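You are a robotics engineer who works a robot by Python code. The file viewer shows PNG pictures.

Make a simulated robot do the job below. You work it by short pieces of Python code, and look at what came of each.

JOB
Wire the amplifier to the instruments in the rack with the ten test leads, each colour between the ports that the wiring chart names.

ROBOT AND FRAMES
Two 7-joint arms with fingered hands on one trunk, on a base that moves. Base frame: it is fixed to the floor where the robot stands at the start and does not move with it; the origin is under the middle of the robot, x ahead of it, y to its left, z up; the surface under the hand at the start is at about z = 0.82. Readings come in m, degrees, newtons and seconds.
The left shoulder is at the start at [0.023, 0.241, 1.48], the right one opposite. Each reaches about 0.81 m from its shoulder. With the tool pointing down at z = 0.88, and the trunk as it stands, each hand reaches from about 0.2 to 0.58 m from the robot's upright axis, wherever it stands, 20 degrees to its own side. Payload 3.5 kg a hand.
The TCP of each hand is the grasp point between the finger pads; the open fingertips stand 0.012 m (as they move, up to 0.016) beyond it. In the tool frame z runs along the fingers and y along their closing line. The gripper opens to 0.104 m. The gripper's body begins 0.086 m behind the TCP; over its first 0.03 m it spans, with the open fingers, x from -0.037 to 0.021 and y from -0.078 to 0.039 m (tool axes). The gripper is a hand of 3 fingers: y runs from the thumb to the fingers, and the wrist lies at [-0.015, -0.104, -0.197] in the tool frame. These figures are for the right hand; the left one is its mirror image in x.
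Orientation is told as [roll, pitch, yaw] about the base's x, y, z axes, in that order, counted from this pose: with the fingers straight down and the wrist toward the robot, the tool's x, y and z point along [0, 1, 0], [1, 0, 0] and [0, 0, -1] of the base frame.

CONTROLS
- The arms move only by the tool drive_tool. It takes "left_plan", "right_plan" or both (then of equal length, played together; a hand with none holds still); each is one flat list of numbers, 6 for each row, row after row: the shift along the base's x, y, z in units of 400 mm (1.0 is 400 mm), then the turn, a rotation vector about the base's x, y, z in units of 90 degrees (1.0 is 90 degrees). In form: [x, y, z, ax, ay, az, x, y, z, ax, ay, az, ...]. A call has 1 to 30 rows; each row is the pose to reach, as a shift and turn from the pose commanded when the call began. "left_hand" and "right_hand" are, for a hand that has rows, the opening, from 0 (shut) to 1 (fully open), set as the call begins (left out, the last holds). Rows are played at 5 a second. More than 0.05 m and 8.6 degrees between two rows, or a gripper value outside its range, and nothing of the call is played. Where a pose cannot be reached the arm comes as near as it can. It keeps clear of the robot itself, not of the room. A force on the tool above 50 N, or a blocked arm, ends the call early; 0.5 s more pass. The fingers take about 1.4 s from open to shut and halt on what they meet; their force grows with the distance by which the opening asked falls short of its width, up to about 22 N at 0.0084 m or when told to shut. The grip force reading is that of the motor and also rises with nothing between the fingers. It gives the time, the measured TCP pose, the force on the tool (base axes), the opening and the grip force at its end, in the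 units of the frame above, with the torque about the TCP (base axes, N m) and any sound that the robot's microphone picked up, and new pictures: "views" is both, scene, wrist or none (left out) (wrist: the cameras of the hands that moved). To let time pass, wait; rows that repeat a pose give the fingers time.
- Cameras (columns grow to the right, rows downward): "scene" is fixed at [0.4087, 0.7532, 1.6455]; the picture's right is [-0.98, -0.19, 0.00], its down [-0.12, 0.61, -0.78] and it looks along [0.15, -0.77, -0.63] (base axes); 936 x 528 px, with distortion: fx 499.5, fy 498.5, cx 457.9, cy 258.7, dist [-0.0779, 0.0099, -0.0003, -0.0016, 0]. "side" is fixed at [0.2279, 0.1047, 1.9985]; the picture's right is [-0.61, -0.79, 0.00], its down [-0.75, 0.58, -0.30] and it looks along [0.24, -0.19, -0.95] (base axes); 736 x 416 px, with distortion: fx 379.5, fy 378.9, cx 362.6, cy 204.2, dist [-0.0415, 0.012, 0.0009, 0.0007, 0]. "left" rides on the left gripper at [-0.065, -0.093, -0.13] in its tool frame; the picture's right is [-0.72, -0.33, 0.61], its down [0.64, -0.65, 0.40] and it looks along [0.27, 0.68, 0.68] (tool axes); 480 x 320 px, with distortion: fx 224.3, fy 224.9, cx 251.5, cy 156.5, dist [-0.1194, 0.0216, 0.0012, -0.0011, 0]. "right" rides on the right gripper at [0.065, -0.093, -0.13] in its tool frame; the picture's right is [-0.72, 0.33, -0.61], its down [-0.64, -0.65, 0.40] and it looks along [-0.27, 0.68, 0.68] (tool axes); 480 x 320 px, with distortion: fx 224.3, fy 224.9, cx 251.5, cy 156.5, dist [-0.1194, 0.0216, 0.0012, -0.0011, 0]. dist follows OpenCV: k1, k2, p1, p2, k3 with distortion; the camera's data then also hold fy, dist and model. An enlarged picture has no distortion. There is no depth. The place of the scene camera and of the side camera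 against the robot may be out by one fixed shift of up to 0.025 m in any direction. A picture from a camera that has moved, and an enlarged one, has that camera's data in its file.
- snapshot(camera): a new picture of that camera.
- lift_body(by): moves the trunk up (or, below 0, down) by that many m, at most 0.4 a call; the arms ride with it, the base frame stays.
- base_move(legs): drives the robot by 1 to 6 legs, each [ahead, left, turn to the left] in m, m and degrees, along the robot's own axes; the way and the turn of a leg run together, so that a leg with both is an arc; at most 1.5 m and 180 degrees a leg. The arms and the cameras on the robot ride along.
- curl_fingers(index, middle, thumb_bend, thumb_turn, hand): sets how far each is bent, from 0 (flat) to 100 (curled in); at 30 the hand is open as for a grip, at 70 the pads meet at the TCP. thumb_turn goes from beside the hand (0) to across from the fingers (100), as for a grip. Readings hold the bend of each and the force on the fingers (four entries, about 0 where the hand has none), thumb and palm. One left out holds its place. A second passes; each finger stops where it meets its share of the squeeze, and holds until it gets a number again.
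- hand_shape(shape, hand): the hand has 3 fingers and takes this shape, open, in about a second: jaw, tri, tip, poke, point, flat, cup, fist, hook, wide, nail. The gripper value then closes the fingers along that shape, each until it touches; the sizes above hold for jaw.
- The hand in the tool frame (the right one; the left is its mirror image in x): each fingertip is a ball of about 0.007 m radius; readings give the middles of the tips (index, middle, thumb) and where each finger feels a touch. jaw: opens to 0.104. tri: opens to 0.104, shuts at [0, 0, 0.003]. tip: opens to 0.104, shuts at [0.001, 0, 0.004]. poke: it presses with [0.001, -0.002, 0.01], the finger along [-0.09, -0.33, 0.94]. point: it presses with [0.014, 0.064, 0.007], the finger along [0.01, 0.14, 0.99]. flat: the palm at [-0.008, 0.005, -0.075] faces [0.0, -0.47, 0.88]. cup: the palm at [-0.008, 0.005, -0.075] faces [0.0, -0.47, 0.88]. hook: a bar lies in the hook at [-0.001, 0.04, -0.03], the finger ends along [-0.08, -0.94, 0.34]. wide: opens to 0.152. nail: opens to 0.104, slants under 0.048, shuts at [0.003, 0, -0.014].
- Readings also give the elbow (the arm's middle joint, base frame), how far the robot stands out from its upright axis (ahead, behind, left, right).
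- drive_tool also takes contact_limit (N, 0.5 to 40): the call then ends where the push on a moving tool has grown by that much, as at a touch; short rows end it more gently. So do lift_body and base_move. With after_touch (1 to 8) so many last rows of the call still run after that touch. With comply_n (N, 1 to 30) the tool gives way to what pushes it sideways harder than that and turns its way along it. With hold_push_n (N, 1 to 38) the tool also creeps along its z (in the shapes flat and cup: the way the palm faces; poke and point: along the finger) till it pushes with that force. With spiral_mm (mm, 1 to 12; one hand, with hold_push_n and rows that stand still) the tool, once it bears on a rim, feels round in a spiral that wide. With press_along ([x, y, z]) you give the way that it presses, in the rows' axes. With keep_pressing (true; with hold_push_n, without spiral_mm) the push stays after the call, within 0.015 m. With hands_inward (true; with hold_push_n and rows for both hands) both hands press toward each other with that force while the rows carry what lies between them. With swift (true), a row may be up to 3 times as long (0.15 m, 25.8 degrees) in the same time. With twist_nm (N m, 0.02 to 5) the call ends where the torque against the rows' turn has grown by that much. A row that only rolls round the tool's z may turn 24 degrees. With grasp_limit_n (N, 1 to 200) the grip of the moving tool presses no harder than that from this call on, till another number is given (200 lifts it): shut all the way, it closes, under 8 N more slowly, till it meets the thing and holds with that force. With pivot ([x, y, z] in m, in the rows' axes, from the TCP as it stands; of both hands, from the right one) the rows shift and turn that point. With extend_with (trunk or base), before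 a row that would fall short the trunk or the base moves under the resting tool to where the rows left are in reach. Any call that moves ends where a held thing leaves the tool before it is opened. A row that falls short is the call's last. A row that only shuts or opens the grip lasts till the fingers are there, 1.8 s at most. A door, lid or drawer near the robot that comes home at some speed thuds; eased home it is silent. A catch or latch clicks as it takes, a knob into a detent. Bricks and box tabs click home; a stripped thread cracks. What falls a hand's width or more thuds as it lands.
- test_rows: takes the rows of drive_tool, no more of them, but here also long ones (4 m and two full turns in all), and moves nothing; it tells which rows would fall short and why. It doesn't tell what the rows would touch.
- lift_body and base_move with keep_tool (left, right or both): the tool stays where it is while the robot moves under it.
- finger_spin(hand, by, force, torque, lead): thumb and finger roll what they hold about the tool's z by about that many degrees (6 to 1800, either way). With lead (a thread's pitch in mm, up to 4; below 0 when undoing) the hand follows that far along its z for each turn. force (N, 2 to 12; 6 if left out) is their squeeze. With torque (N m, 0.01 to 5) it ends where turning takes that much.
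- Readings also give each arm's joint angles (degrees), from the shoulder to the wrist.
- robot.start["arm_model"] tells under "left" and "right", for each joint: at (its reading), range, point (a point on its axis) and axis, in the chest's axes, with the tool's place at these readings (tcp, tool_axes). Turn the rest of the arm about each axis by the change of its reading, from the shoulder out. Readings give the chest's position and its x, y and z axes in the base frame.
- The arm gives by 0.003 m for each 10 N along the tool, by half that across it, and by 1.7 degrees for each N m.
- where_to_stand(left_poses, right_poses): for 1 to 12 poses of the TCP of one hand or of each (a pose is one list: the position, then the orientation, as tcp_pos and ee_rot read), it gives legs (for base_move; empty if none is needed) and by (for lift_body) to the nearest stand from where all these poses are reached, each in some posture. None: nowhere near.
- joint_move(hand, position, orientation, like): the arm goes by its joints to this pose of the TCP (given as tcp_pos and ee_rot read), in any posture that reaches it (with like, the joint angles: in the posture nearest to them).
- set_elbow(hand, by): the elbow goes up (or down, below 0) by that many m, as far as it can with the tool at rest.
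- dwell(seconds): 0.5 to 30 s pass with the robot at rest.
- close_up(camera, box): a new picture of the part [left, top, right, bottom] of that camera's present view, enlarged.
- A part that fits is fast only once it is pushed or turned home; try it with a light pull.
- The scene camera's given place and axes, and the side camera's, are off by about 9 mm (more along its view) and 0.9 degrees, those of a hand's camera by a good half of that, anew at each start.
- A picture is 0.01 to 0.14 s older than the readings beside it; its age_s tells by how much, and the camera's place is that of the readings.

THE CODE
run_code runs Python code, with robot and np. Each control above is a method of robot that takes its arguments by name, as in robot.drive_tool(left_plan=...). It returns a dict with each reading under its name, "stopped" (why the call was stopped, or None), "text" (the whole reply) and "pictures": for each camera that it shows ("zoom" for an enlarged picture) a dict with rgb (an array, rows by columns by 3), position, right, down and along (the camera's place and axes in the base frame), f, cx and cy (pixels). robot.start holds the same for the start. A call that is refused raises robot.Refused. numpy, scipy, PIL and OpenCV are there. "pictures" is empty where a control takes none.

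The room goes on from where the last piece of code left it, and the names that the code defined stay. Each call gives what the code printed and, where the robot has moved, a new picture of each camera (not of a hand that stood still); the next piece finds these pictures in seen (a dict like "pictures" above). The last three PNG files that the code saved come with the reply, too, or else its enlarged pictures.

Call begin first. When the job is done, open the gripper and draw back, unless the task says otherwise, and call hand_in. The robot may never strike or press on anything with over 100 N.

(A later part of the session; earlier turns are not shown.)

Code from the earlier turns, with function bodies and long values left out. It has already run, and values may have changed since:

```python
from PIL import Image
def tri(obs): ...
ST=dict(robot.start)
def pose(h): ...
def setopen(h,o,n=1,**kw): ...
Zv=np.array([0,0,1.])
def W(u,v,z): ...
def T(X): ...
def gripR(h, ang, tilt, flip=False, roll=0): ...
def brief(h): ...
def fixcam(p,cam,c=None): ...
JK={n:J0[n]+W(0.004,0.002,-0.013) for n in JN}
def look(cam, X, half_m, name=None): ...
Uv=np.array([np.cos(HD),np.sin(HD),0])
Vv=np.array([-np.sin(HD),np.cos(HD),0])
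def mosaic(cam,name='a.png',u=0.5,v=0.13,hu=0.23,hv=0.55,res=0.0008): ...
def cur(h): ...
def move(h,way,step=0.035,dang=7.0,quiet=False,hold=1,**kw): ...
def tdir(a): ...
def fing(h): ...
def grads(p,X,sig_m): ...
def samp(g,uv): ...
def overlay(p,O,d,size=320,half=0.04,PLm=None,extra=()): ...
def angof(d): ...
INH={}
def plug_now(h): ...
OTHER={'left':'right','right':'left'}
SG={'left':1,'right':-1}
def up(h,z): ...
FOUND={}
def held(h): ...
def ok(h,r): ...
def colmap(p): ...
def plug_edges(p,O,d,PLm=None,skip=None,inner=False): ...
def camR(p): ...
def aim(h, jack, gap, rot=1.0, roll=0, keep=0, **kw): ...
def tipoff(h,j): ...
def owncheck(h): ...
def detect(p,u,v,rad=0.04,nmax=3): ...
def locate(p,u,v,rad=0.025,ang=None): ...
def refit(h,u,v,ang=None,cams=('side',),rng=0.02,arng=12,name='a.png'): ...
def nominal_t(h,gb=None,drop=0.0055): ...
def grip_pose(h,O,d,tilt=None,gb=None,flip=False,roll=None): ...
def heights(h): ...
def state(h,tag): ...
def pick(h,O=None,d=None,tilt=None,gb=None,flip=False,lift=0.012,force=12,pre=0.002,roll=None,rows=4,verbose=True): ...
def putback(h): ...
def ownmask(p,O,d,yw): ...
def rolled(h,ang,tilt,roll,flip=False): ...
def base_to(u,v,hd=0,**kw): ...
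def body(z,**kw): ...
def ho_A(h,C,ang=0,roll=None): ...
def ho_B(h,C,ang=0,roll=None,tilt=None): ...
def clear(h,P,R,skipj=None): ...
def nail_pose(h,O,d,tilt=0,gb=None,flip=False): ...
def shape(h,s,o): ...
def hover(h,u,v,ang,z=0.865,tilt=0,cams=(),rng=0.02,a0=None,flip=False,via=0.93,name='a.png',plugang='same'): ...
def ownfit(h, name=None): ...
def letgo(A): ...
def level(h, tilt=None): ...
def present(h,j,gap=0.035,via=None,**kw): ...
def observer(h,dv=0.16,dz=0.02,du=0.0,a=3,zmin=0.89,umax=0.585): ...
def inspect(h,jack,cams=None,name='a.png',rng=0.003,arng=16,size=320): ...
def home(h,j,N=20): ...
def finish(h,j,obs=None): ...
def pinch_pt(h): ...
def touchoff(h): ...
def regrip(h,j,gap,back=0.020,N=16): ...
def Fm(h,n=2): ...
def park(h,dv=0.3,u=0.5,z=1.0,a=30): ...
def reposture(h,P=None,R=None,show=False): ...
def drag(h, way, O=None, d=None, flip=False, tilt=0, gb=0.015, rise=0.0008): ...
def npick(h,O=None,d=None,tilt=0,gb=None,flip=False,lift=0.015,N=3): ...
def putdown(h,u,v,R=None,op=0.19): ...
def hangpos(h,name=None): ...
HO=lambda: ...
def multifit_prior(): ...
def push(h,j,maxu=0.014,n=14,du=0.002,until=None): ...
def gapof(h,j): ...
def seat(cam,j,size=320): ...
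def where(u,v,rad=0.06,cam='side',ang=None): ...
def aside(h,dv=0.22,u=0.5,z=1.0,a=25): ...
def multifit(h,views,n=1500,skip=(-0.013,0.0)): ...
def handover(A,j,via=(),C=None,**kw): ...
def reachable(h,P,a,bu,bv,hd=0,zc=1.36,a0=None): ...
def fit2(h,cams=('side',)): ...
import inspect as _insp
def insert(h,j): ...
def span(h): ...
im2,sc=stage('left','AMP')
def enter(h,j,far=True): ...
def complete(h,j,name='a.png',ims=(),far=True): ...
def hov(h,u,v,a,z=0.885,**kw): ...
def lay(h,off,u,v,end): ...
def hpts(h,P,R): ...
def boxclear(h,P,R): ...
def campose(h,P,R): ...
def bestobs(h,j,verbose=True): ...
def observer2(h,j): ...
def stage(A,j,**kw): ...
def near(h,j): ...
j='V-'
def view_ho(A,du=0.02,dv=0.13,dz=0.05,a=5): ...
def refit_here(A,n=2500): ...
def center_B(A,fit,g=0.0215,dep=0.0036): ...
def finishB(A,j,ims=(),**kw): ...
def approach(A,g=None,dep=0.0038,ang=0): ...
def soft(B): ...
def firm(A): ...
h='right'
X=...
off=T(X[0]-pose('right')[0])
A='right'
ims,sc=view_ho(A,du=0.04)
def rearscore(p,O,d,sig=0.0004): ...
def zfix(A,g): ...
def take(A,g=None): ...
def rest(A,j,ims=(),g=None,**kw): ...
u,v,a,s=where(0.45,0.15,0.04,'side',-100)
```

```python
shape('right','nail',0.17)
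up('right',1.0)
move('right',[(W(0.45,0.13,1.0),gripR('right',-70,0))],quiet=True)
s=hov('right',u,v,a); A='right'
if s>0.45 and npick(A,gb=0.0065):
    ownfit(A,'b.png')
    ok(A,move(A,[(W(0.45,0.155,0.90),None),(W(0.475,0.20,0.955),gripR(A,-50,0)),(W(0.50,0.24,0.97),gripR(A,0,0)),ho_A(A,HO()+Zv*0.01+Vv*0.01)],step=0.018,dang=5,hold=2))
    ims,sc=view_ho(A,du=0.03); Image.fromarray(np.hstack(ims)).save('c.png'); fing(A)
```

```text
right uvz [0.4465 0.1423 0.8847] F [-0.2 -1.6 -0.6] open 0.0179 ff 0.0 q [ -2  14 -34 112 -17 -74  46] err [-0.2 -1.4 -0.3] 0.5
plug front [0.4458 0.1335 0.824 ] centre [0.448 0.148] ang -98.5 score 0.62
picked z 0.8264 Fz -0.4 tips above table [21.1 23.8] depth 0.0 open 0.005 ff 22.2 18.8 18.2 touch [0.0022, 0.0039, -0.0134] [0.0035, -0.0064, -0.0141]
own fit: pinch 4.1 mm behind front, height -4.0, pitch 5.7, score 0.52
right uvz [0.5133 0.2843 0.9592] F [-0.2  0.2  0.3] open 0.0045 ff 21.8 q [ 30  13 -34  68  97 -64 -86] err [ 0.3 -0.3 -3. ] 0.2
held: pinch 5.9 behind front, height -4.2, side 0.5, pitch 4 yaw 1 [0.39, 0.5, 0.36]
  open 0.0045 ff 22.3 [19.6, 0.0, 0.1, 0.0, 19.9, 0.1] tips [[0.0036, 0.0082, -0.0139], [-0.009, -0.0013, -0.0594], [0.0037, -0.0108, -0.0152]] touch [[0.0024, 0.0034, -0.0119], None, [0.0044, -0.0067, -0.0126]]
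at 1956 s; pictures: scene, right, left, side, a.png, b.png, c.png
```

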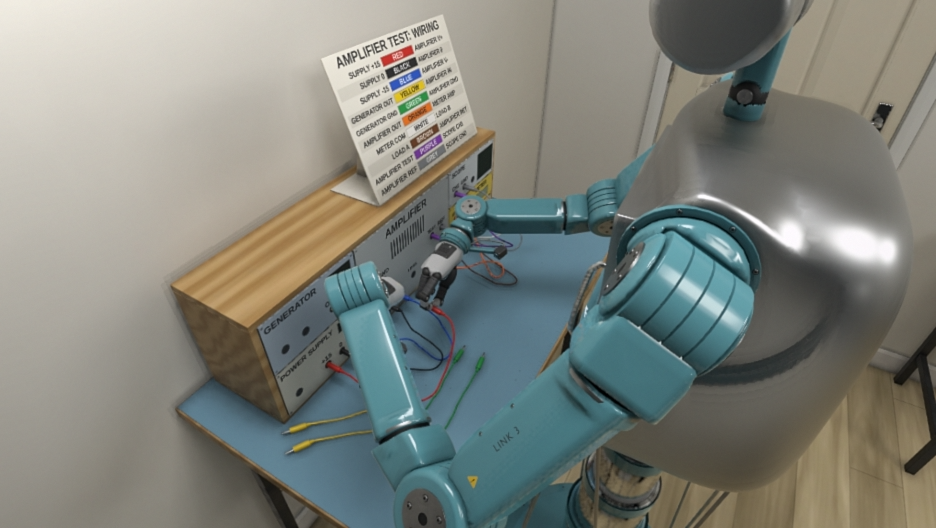

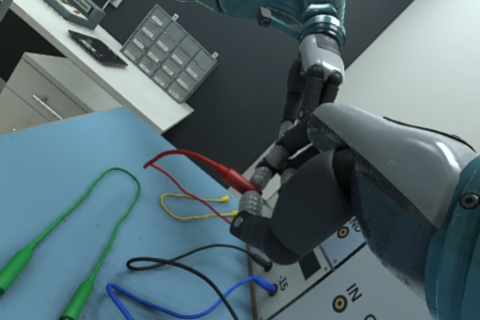

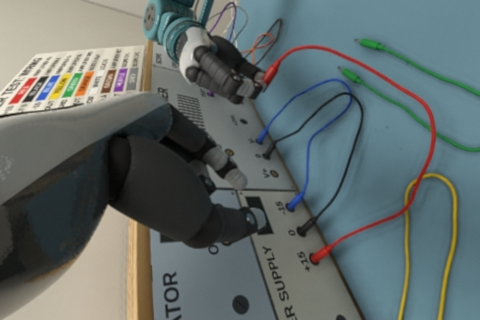

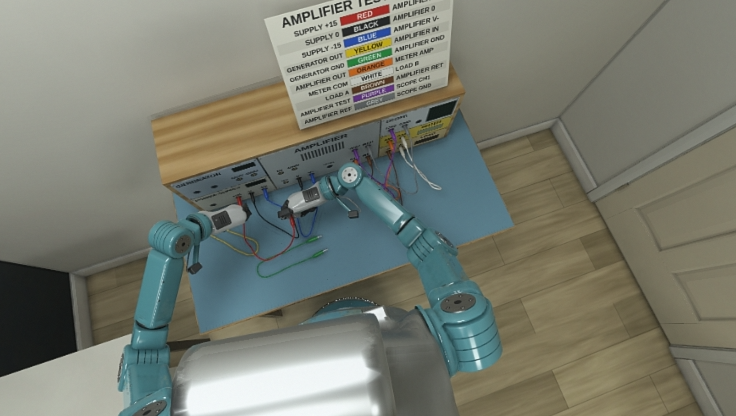

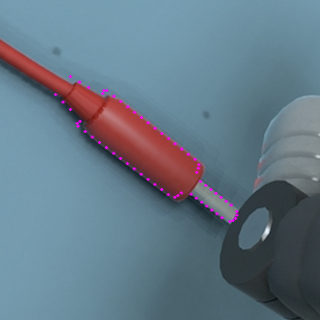

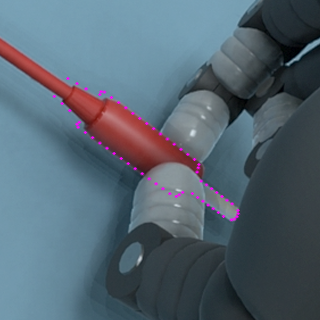

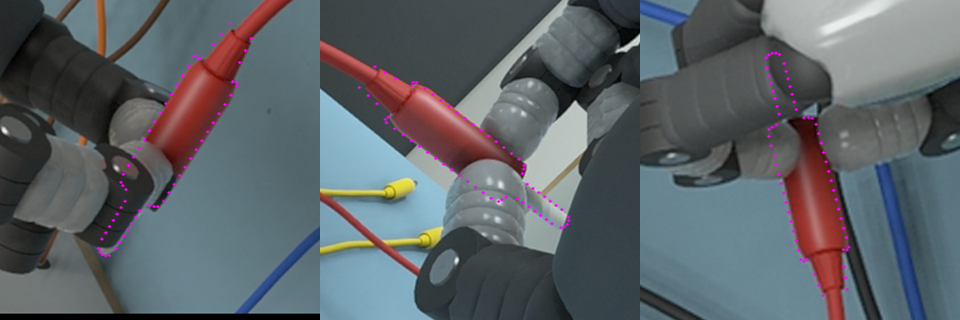

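```python
take('right'); h='left'; j='V+'
im2,sc=stage('right','IN'); Image.fromarray(np.hstack(im2)).save('a.png')
if min(sc)>0.25:
    ok(h,aim(h,'IN',0.014,step=0.01,hold=1,quiet=True))
    ok(h,aim(h,j,0.012,rot=0,step=0.008,hold=2,quiet=True,contact_limit=4))
    ok(h,aim(h,j,0.006,step=0.004,hold=2,quiet=True))
    Ow,dw=plug_now(h); print((tipoff(h,j)*1000).round(1),brief(h))
    Image.fromarray(np.hstack([overlay(look(c,JK[j]-Uv*0.01,0.03),Ow,dw,400,0.03,extra=[JK[j]]) for c in('side','right','scene')])).save('b.png')
```

```text
approach off [0.3 1.1 0.8] None
own view: dz -0.7 score 0.67 (median 0.32), error [ 0.   0.9 -0.1]
B soft 0.0057 3.7 3.3 touch [-0.0013, 0.0062, 0.0051] [-0.0002, -0.0057, 0.0032] A holds True
B firm 0.0035 0.0 0.0 touch None None
Traceback (most recent call last):
  File "code176", line 1, in <module>
    take('right'); h='left'; j='V+'
    ~~~~^^^^^^^^^
  File "code173", line 23, in take
    if not firm(A): raise SystemExit('poor firm take')
                    ^^^^^^^^^^^^^^^^^^^^^^^^^^^^^^^^^^
SystemExit: poor firm take
at 1967 s; pictures: scene, right, left, side, c.png
```

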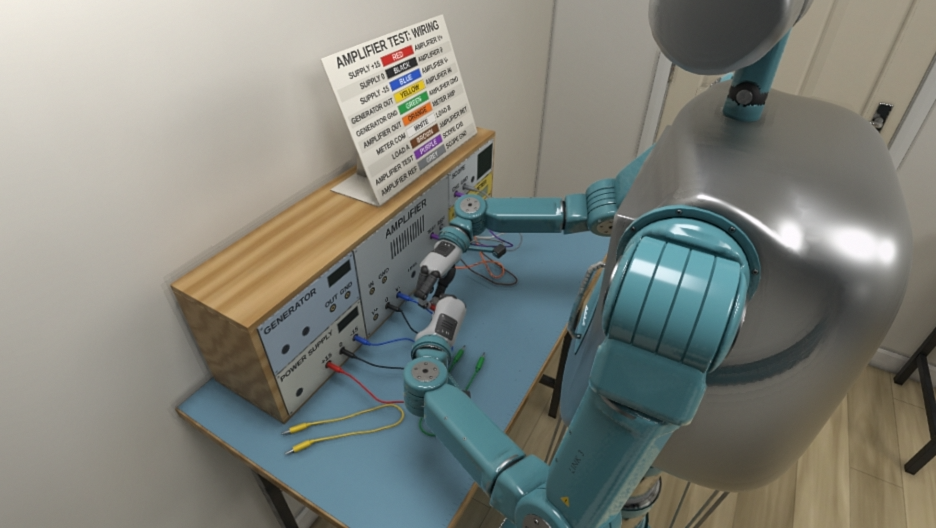

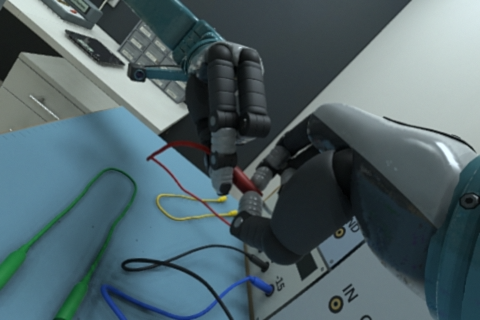

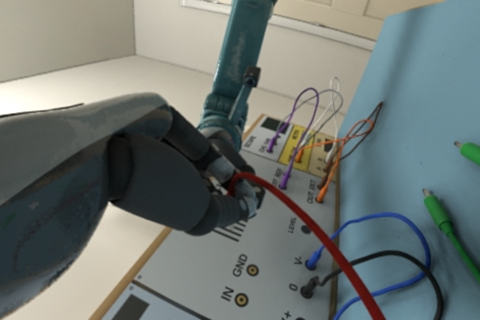

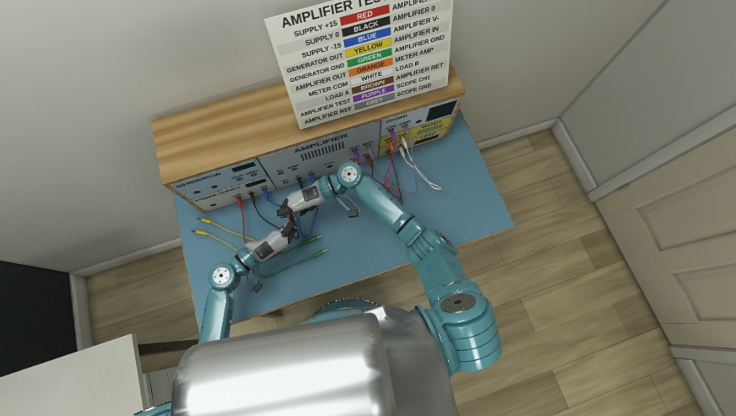

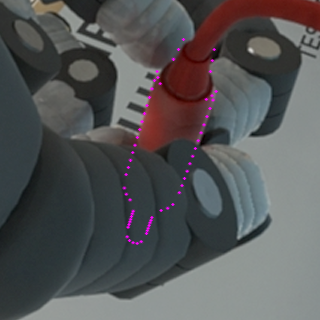

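```python
def redo(A):
    B=OTHER[A]; setopen(B,0.24,n=3); P,R=cur(B)
    move(B,[(P-R[:,2]*0.03,None)],step=0.005,contact_limit=3,quiet=True)
    move(B,[(P-R[:,2]*0.06+Vv*SG[B]*0.05,None)],quiet=True); fing(A)
    ims,sc=view_ho(A,du=0.03); Image.fromarray(np.hstack(ims)).save('a.png'); return ims
fing('left'); ims=redo('right')
```

```text
open 0.0035 ff 2.1 [0.0, 0.0, 0.1, 0.0, 0.0, 0.0] tips [[-0.0033, 0.0023, 0.0019], [0.0082, -0.0031, -0.0576], [0.0036, -0.0048, 0.0012]] touch None
  open 0.0042 ff 22.2 [19.7, 0.1, 0.0, 0.0, 18.8, 0.1] tips [[0.0036, 0.0082, -0.0139], [-0.009, -0.0013, -0.0594], [0.0025, -0.0108, -0.0147]] touch [[0.0005, 0.0029, -0.0107], None, [0.0017, -0.0058, -0.0118]]
held: pinch 6.9 behind front, height -4.9, side 0.5, pitch 10 yaw 1 [0.37, 0.48, 0.35]
at 1974 s; pictures: scene, right, left, side, a.png
```

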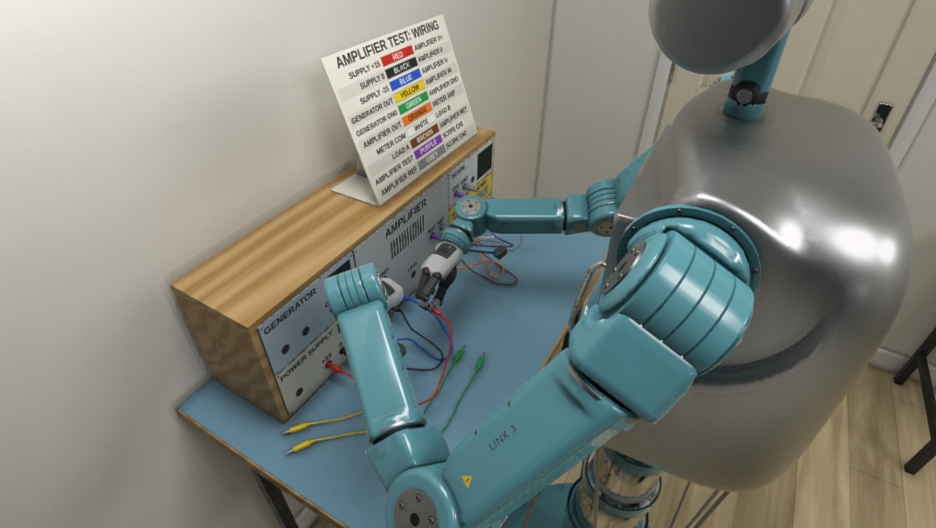

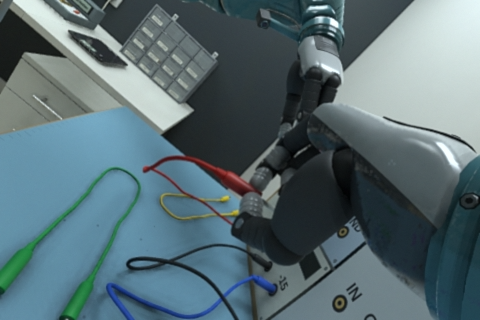

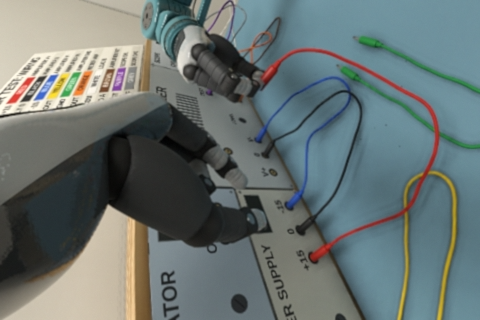

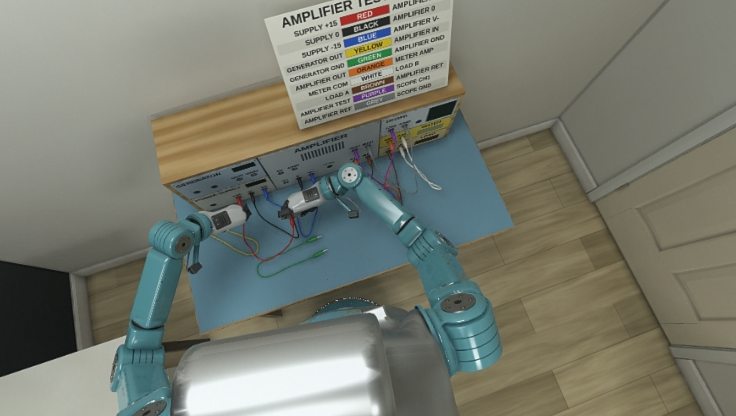

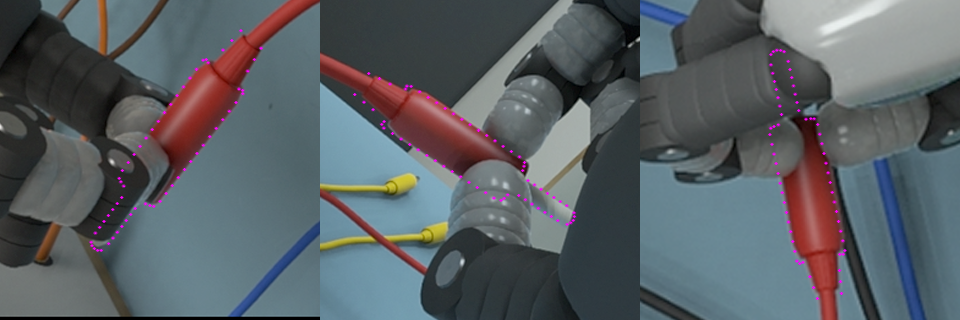

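```python
DEP=0.0042
exec(_insp.getsource(zfix).replace("[0,0,0.0037]","[0,0,DEP]"))
def firm(A,steps=(8,12,16)):
    B=OTHER[A]; good=True
    for N in steps:
        ST.pop(B+'_touch',None); setopen(B,0.0,n=3,grasp_limit_n=N); tt=ST.get(B+'_touch') or [None]*3; t=ST[B+'_fingertips']
        print(' B',N,ST[B+'_opening'],ST[B+'_finger forces'][0],ST[B+'_finger forces'][4],'touch',tt[0],tt[2],'tips',t[0],t[2])
        good=held(B) and span(B)>0.008 and 0.0021<(tt[0][2]+tt[2][2])/2<0.0056
        if not good: break
    Ow,dw=plug_now(A); P,R=pose(B); INH[B]=(R.T@(Ow-P),R.T@dw); return good
take('right'); h='left'; j='V+'
im2,sc=stage('right','IN'); Image.fromarray(np.hstack(im2)).save('a.png')
if min(sc)>0.25:
    ok(h,aim(h,'IN',0.014,step=0.01,hold=1,quiet=True))
    ok(h,aim(h,j,0.012,rot=0,step=0.008,hold=2,quiet=True,contact_limit=4))
    ok(h,aim(h,j,0.006,step=0.004,hold=2,quiet=True))
    Ow,dw=plug_now(h); print((tipoff(h,j)*1000).round(1),brief(h))
    Image.fromarray(np.hstack([overlay(look(c,JK[j]-Uv*0.01,0.03),Ow,dw,400,0.03,extra=[JK[j]]) for c in('side','right','scene')])).save('b.png')
```

```text
approach off [ 0.  -0.3 -1.3] None
own view: dz 1.3 score 0.67 (median 0.30), error [-0.  -0.1  0.2]
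B soft 0.0087 3.4 4.3 touch [-0.0014, 0.0057, 0.0044] [-0.0002, -0.0035, 0.0032] A holds True
 B 8 0.0061 6.8 7.6 touch [-0.0008, 0.0054, 0.0041] [-0.0001, -0.0041, 0.0028] tips [-0.0013, 0.0113, 0.0043] [0.0002, -0.0083, 0.0028]
 B 12 0.0061 10.0 11.4 touch [-0.0014, 0.0066, 0.0038] [-0.0014, -0.0048, 0.0026] tips [-0.0013, 0.0113, 0.0043] [0.0002, -0.0083, 0.0028]
 B 16 0.0068 13.9 15.3 touch [-0.0014, 0.0065, 0.0035] [-0.0008, -0.0043, 0.0037] tips [-0.0017, 0.0102, 0.0038] [0.0002, -0.0083, 0.0028]
tilt 35 clear at home (18, 'midPIP', 'rack')
observer (0.16, 0.58, 0.02, 23, 21) 1.28
fit [np.float64(0.45), np.float64(0.38)] dx [-1.3  1.6  1.6 -0.1 -0.1  0.2] yaw/pitch [0.  0.4] tip-port [-36.2  -1.2   0.7]
[-6.3 -0.9  0.7] left uvz [0.6129 0.2737 0.8681] F [-0.1  0.2 -0.4] open 0.0068 ff 16.0 q [ 34   7 -48  60  51 -34 -80]
at 1999 s; pictures: scene, right, left, side, c.png, a.png, b.png
```

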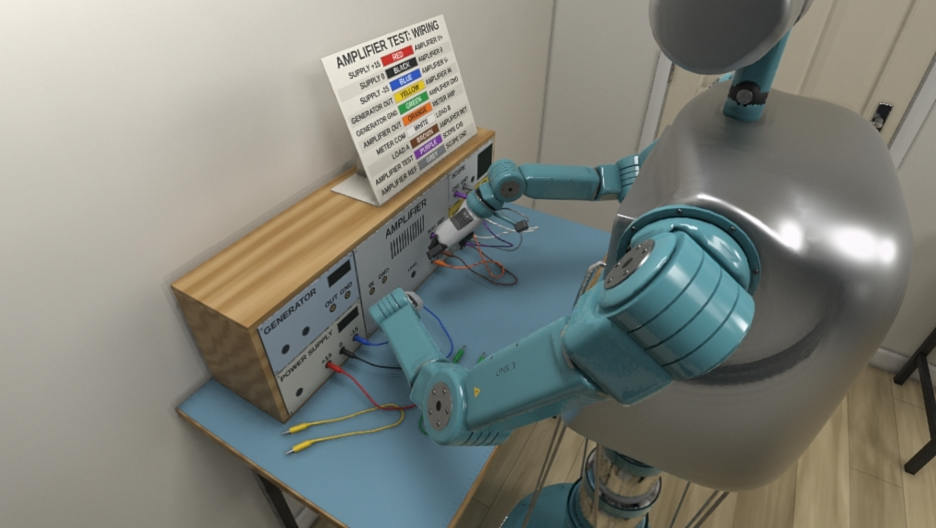

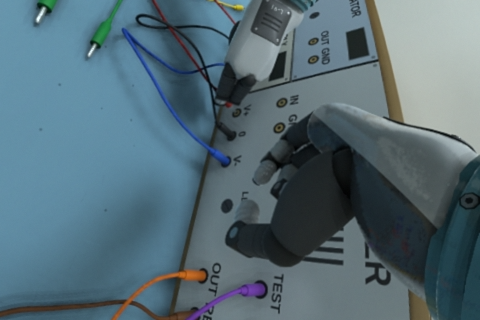

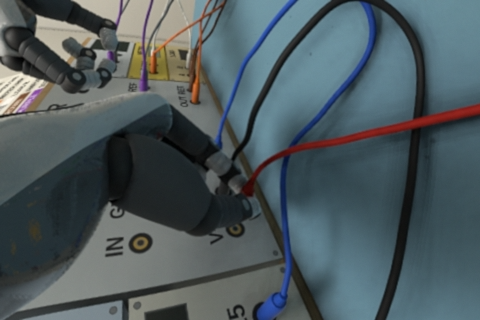

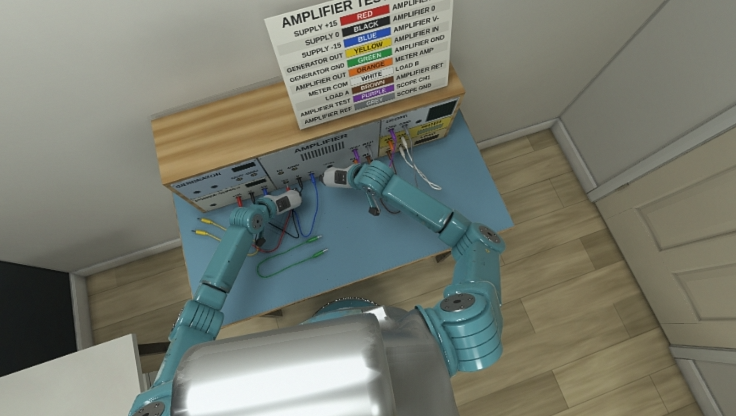

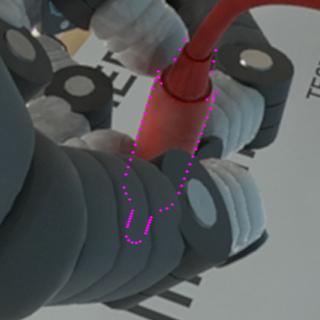

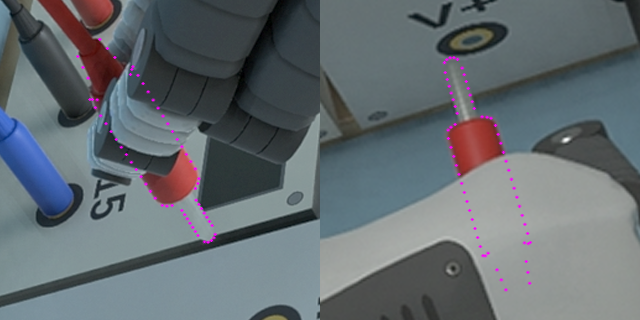

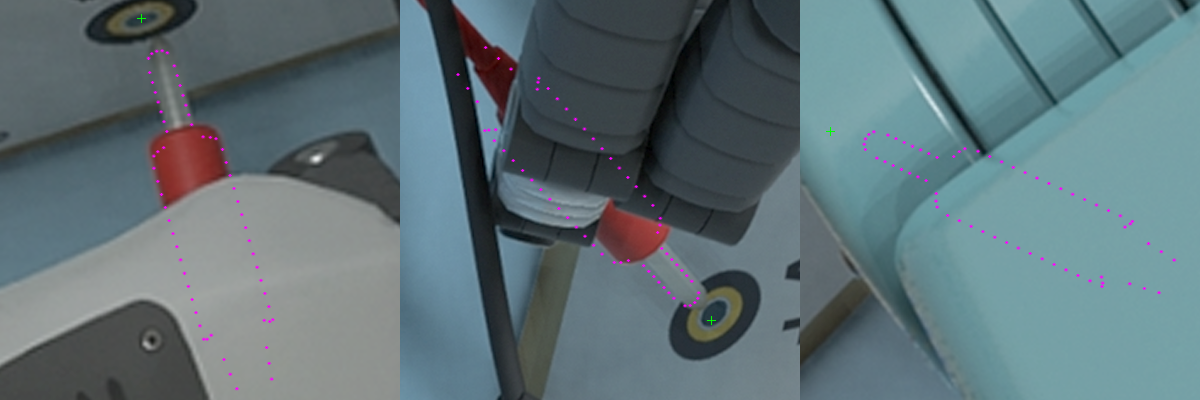

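```python
im3,sc=inspect(h,j,name=None,arng=6,rng=0.002)
if max(sc)>0.28: print(complete(h,j,'b.png',ims=im3,far=False))
else: Image.fromarray(np.hstack(im3)).save('b.png')
```

```text
fit [np.float64(0.32), np.float64(0.32)] dx [ 2.1 -0.8 -0.3  1.2 -0.   0. ] yaw/pitch [-2.6  0.2] tip-port [-4.2 -1.7  1.1]
before port [-2.9 -0.1  0.7]
entered [ 6.3  1.2 -0.6] F [-1.   0.1  0.2]
  push (u/F/Fz) -31/4/1 -28/2/2 -26/3/1 -23/7/-1 until span 0.0092 touch -0.6
heard snap
  push (u/F/Fz) -23/9/0 -20/7/-0 snap span 0.0098 touch -0.1
gap V+ left -1.5 mm score 0.44
True
at 2015 s; pictures: scene, left, side, b.png
```

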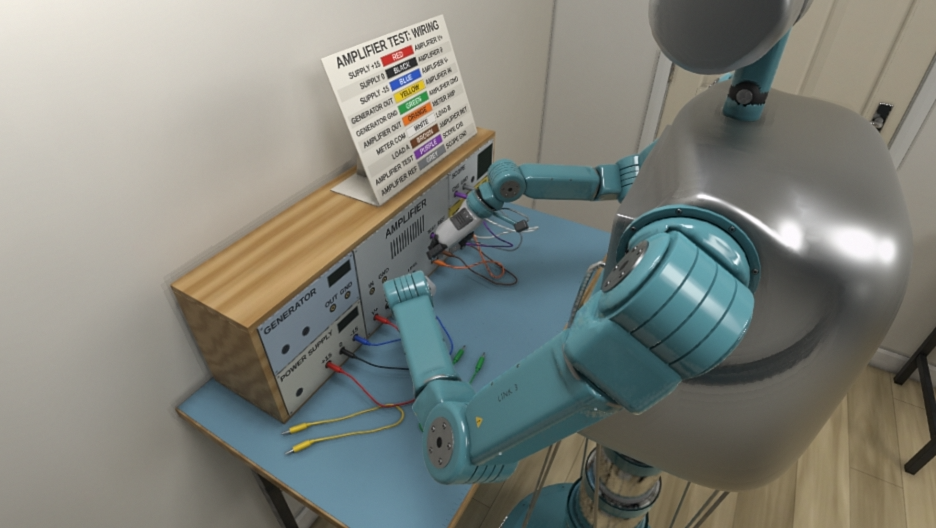

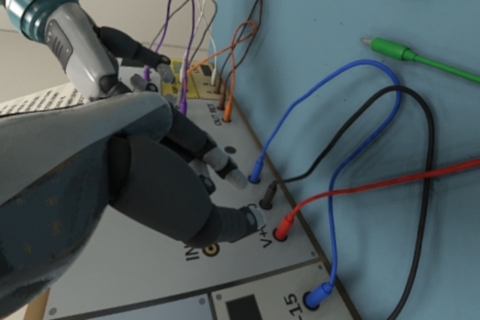

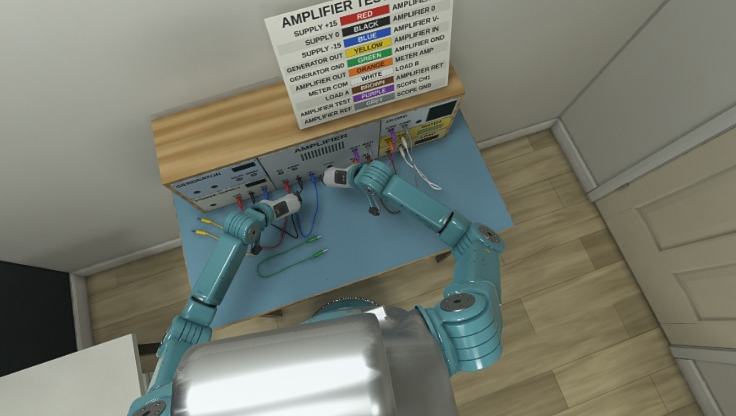

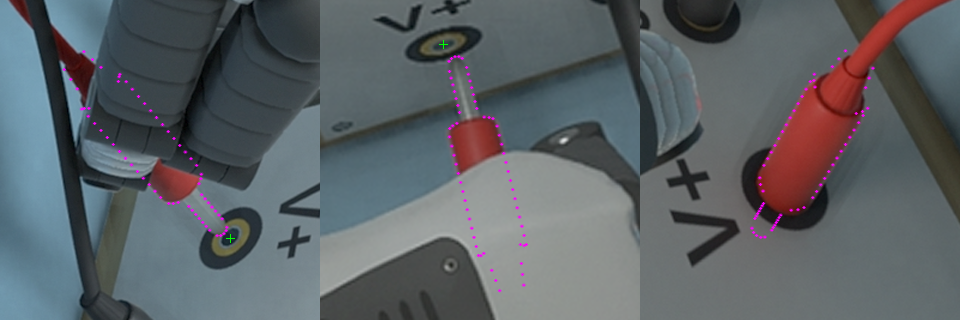

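```python
move('right',[(W(0.53,0.11,1.02),gripR('right',-25,20)),(W(0.45,0.04,1.07),gripR('right',-35,10))],quiet=True); reposture('right')
move('left',[(W(0.54,0.30,1.0),gripR('left',5,25)),(W(0.44,0.56,1.08),gripR('left',35,5))],quiet=True); reposture('left')
im=mosaic('side',v=.33,hv=.32,u=.49,hu=.21,res=0.0006)
look('left',W(0.52,0.42,0.85),0.14,'b.png');
```

```text
reposture [  7.  43.  -7. 134.  55. -83. -19.] worst (163, 'midPIP', 'rack')
right uvz [0.4502 0.0402 1.0701] F [ 1.2 -0.3  0.4] open 0.0187 ff 0.1 q [  8  44  -8 134  55 -81 -18] None
reposture [  3.  50.   4. 127.  71. -81. -27.] worst (174, 'midPIP', 'rack')
left uvz [0.4402 0.5602 1.0788] F [-0.5  0.3  0.2] open 0.0215 ff 0.3 q [  3  52   3 127  72 -79 -26] None
at 2021 s; pictures: scene, right, left, side, a.png, b.png
```

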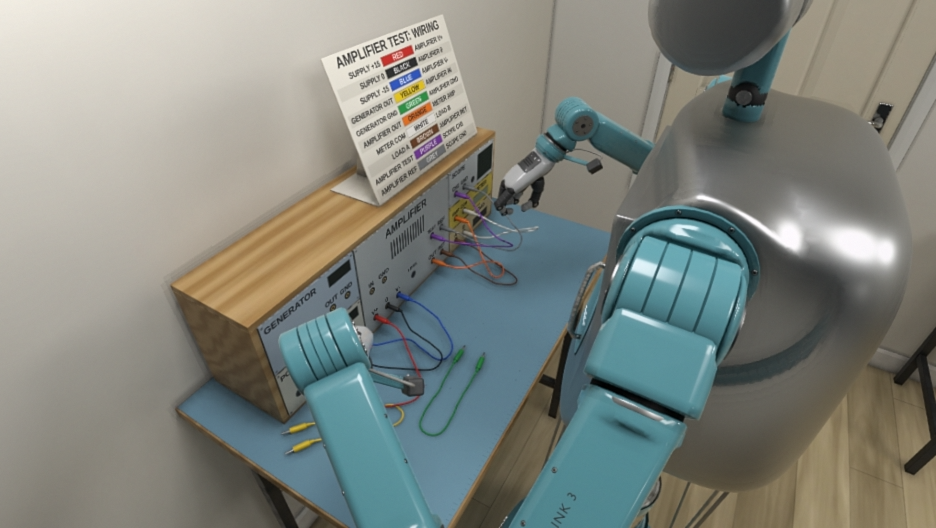

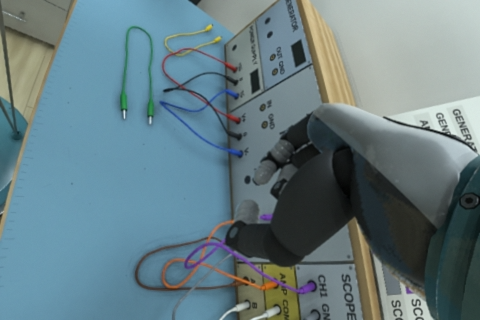

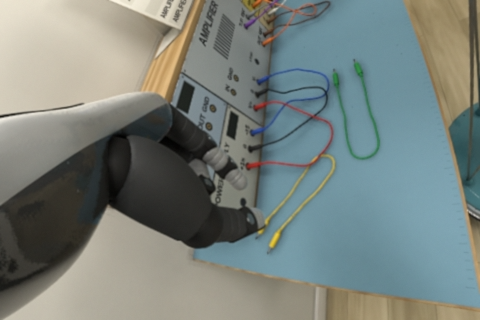

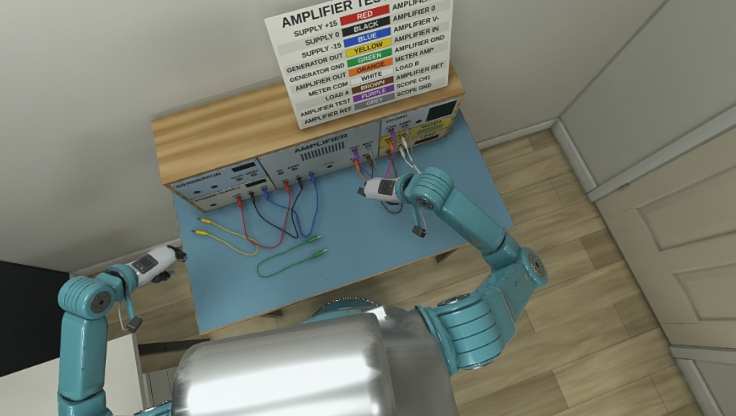

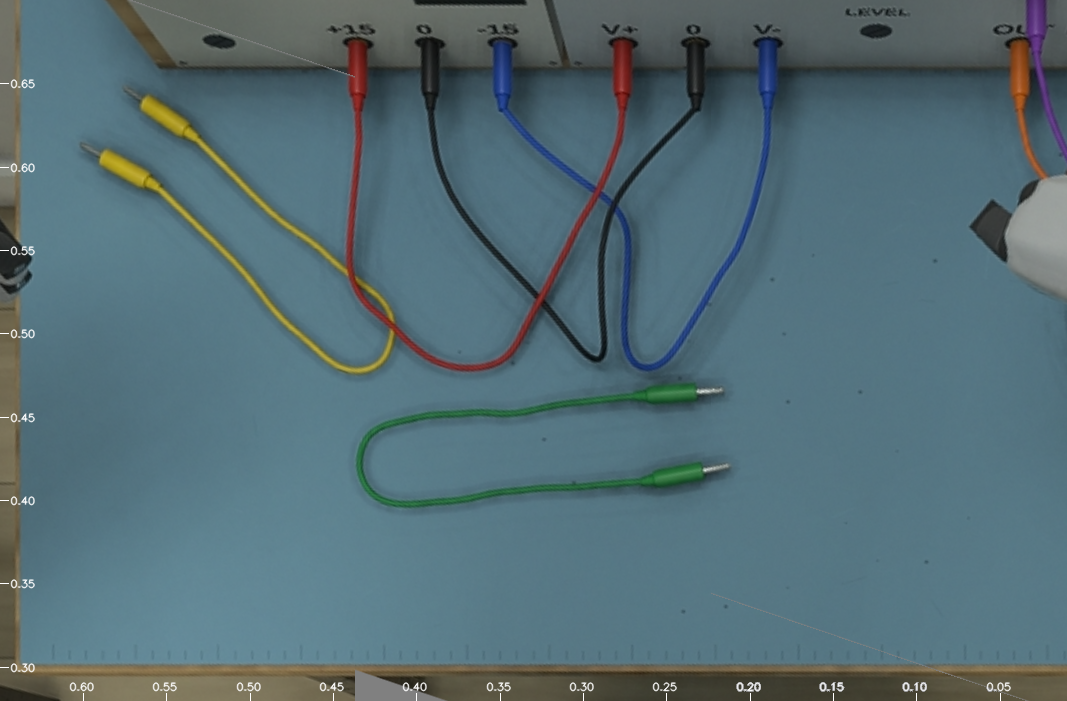

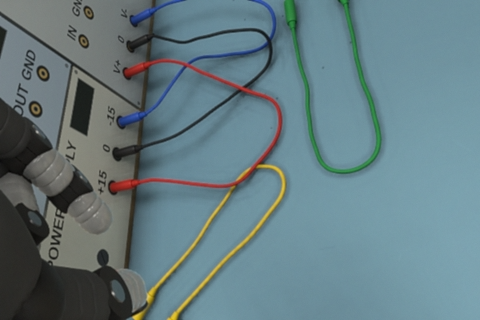

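```python
COL='yellow'
u,v,a,s=where(0.598,0.573,0.02,'side',58)
for gb in(0.006,0.015,0.02):
    for da in(0,-10):
        P,R=nail_pose('left',W(u,v,0.824)+tdir(a)*0.015,tdir(a+da),0,gb); print(gb,da,clear('left',P,R))
print(reachable('left',W(u,v,0.815),a,0.082,0.42))
move('left',[(W(0.45,0.48,1.05),gripR('left',50,0))],quiet=True)
base_to(0.085,0.42,0)
shape('left','nail',0.17)
s=hover('left',u-0.012,v+0.006,a-8,z=0.89,tilt=0,rng=0.02,plugang=a)
```

```text
seen at [0.599 0.575] ang 61 score 0.58
0.006 0 (1, 'idxPIP', 'rack')
0.006 -10 (5, 'midPIP', 'rack')
0.015 0 (5, 'idxPIP', 'rack')
0.015 -10 (7, 'midPIP', 'rack')
0.02 0 (6, 'midPIP', 'rack')
0.02 -10 (9, 'midPIP', 'rack')
(0.0, [32, 21, -53, 60, 40, -34, 1], [0.28, 0.75, 1.12])
base [0.084 0.416 0.435] None
left uvz [0.5866 0.5796 0.8892] F [-0.7  0.3  0.5] open 0.0173 ff 0.1 q [ 25  19 -28  80  38 -56 -18] err [-0.3 -1.3 -0.8] 0.4
plug front [0.6037 0.587  0.824 ] centre [0.596 0.574] ang 60.5 score 0.62
at 2030 s; pictures: scene, right, left, side, a.png
```

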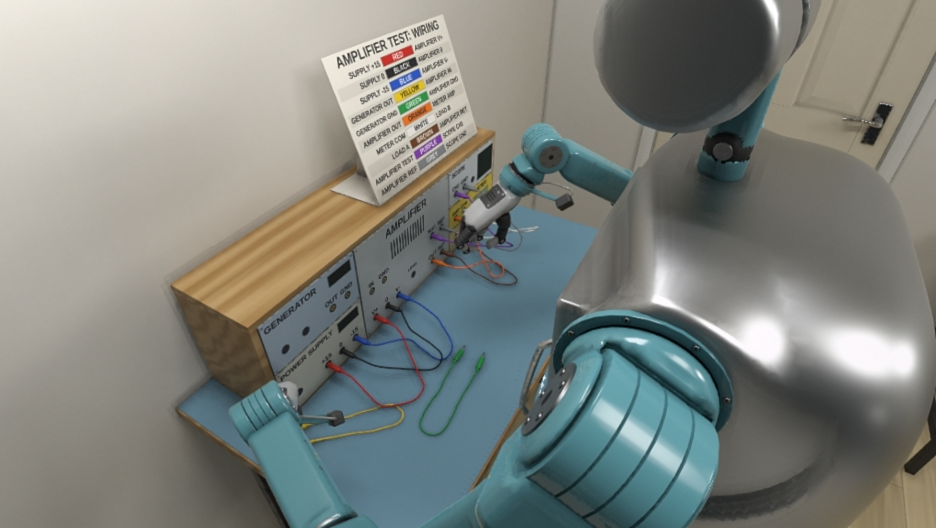

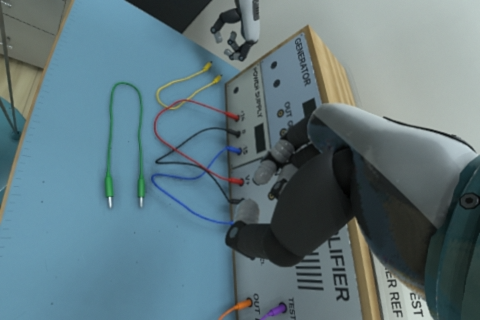

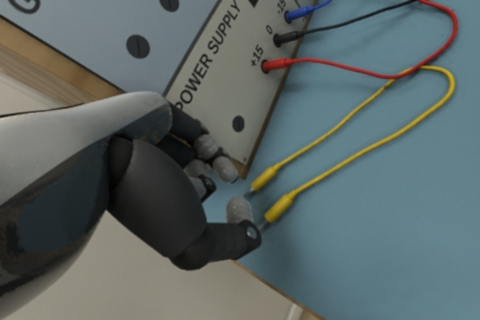

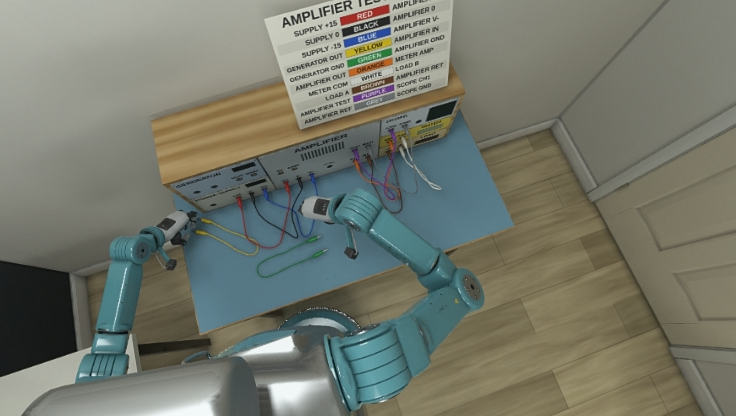

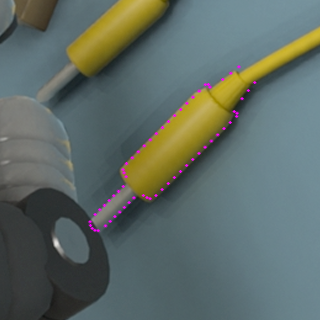

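```python
h='left'; O,d=FOUND[h]; c=O-d*0.021; d2=tdir(angof(d)[0]-6); FOUND[h]=(c+d2*0.021,d2)
if npick(h,gb=0.021):
    ok(h,move(h,[(W(0.56,0.57,0.845),None),(W(0.48,0.575,0.85),gripR(h,95,0))],step=0.012,dang=4))
    putdown(h,0.47,0.57,op=0.17)
    s=refit(h,0.47,0.574,95,cams=(),rng=0.016)
```

```text
picked z 0.8266 Fz -0.3 tips above table [20.3 22.7] depth 0.0 open 0.0036 ff 22.0 18.5 19.9 touch [-0.0017, 0.0029, -0.0089] [-0.0012, -0.0061, -0.0102]
left uvz [0.4789 0.5755 0.8476] F [ 0.7 -0.7 -0.3] open 0.0034 ff 22.2 q [ -1  11 -26 101 -13 -62  37] err [-1.1  0.5 -2.4] 0.1
down [ 9.1 11.2]
plug front [0.4669 0.5901 0.824 ] centre [0.467 0.575] ang 92.2 score 0.54
at 2051 s; pictures: scene, left, side, a.png
```

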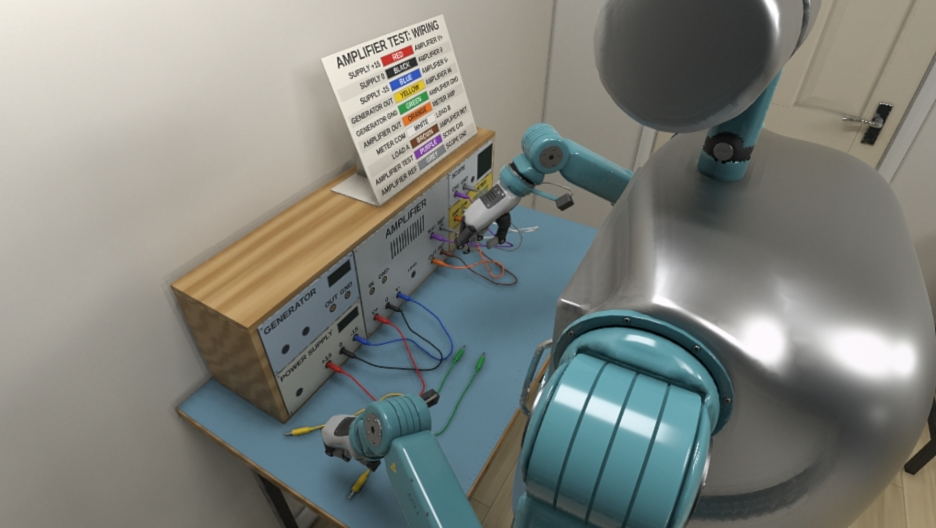

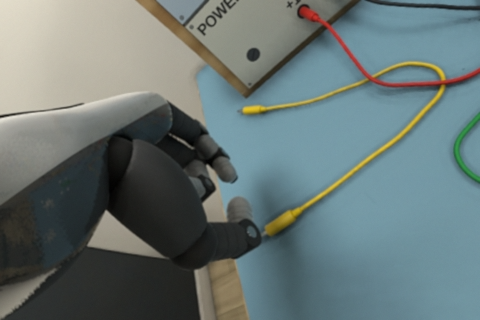

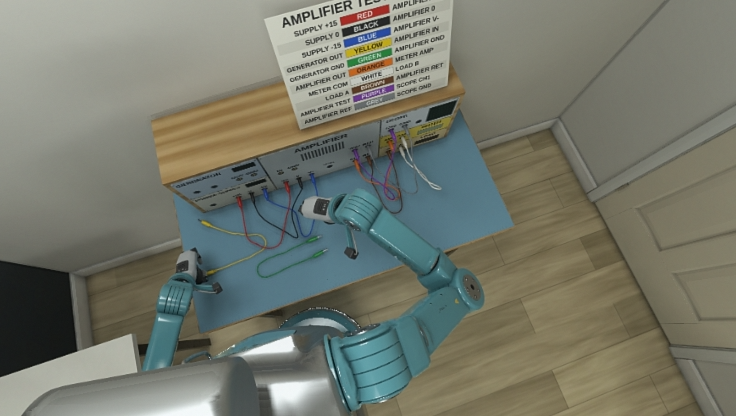

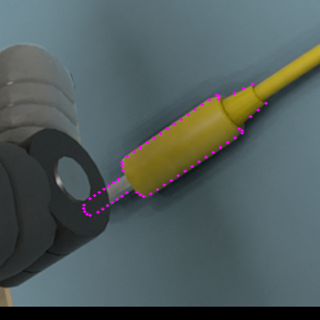

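```python
if npick(h,gb=0.0065):
    ownfit(h,'a.png')
    ok(h,move(h,[(W(0.44,0.615,0.87),None),(W(0.42,0.645,0.94),gripR(h,85,0)),(W(0.44,0.62,1.05),gripR(h,55,0))],step=0.014,dang=5))
    look('right',W(0.5,0.52,0.88),0.16,'b.png')
```

```text
picked z 0.8237 Fz -0.4 tips above table [17.7 20.1] depth 0.0 open 0.0045 ff 22.1 20.2 18.2 touch [-0.0028, 0.0043, -0.0116] [-0.0041, -0.0045, -0.0141]
own fit: pinch 5.7 mm behind front, height -2.6, pitch 5.0, score 0.44
left uvz [0.4386 0.6197 1.0465] F [ 0.2  0.7 -0.7] open 0.0045 ff 21.5 q [  9  45 -20 136  43 -78  12] err [-1.4 -0.3 -3.5] 0.3
at 2066 s; pictures: scene, left, side, a.png, b.png
```

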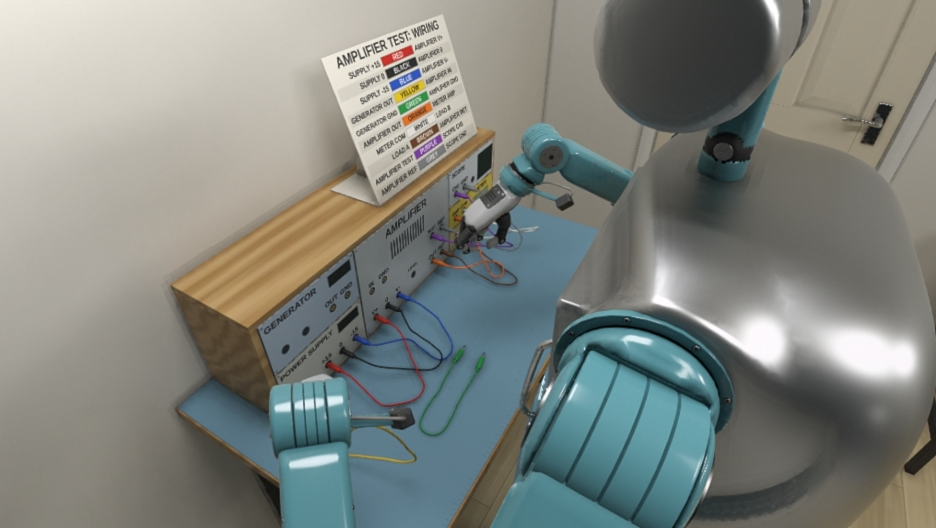

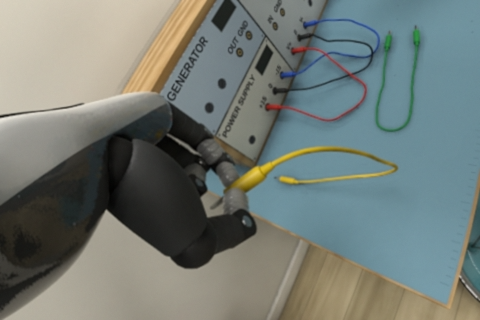

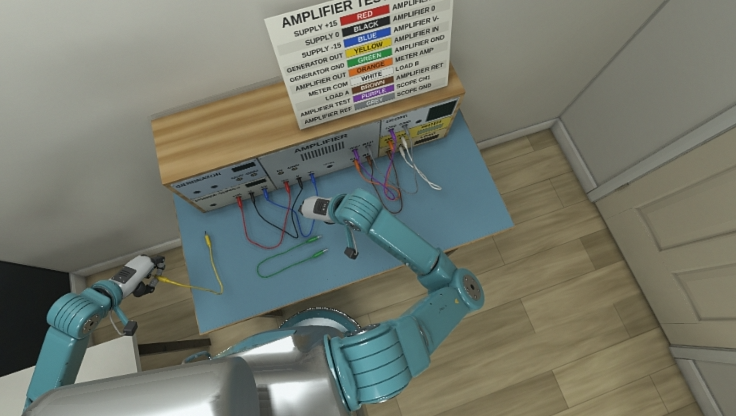

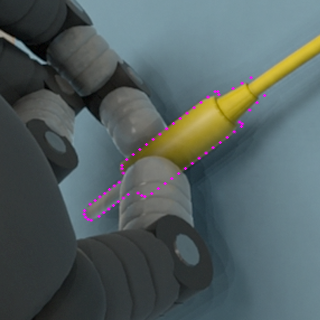

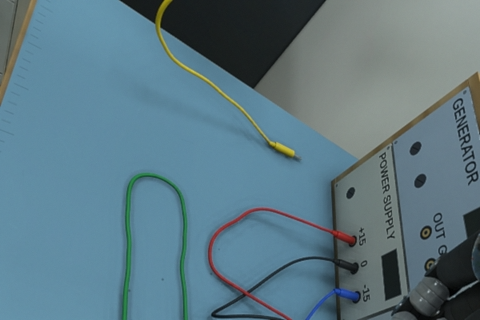

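```python
A='left'
ok(A,move(A,[(W(0.46,0.55,1.05),gripR(A,25,0)),(W(0.49,0.46,1.03),gripR(A,0,0))],step=0.014,dang=5,quiet=True))
base_to(0.082,0.31,0,keep_tool='left')
ok(A,move(A,[ho_A(A,HO()+Zv*0.02)],step=0.015,dang=5,hold=2))
ims,sc=view_ho(A,du=0.03); Image.fromarray(np.hstack(ims)).save('c.png'); fing(A)
```

```text
base [0.08  0.315 0.335] None
left uvz [0.5132 0.3106 0.9728] F [-0.2 -0.2  0.1] open 0.0048 ff 21.8 q [ 28  13 -31  71  94 -67 -83] err [0.2 1.3 0.6] 0.3
held: pinch 6.7 behind front, height -4.4, side 0.2, pitch 11 yaw 1 [0.33, 0.46, 0.34]
  open 0.0043 ff 21.6 [24.3, 0.1, 0.0, 0.0, 18.7, 0.0] tips [[-0.0039, 0.0075, -0.0135], [0.0078, -0.002, -0.0589], [-0.0021, -0.0113, -0.0151]] touch [[-0.0018, 0.0033, -0.0107], None, [-0.0034, -0.0063, -0.0132]]
at 2081 s; pictures: scene, right, left, side, c.png
```

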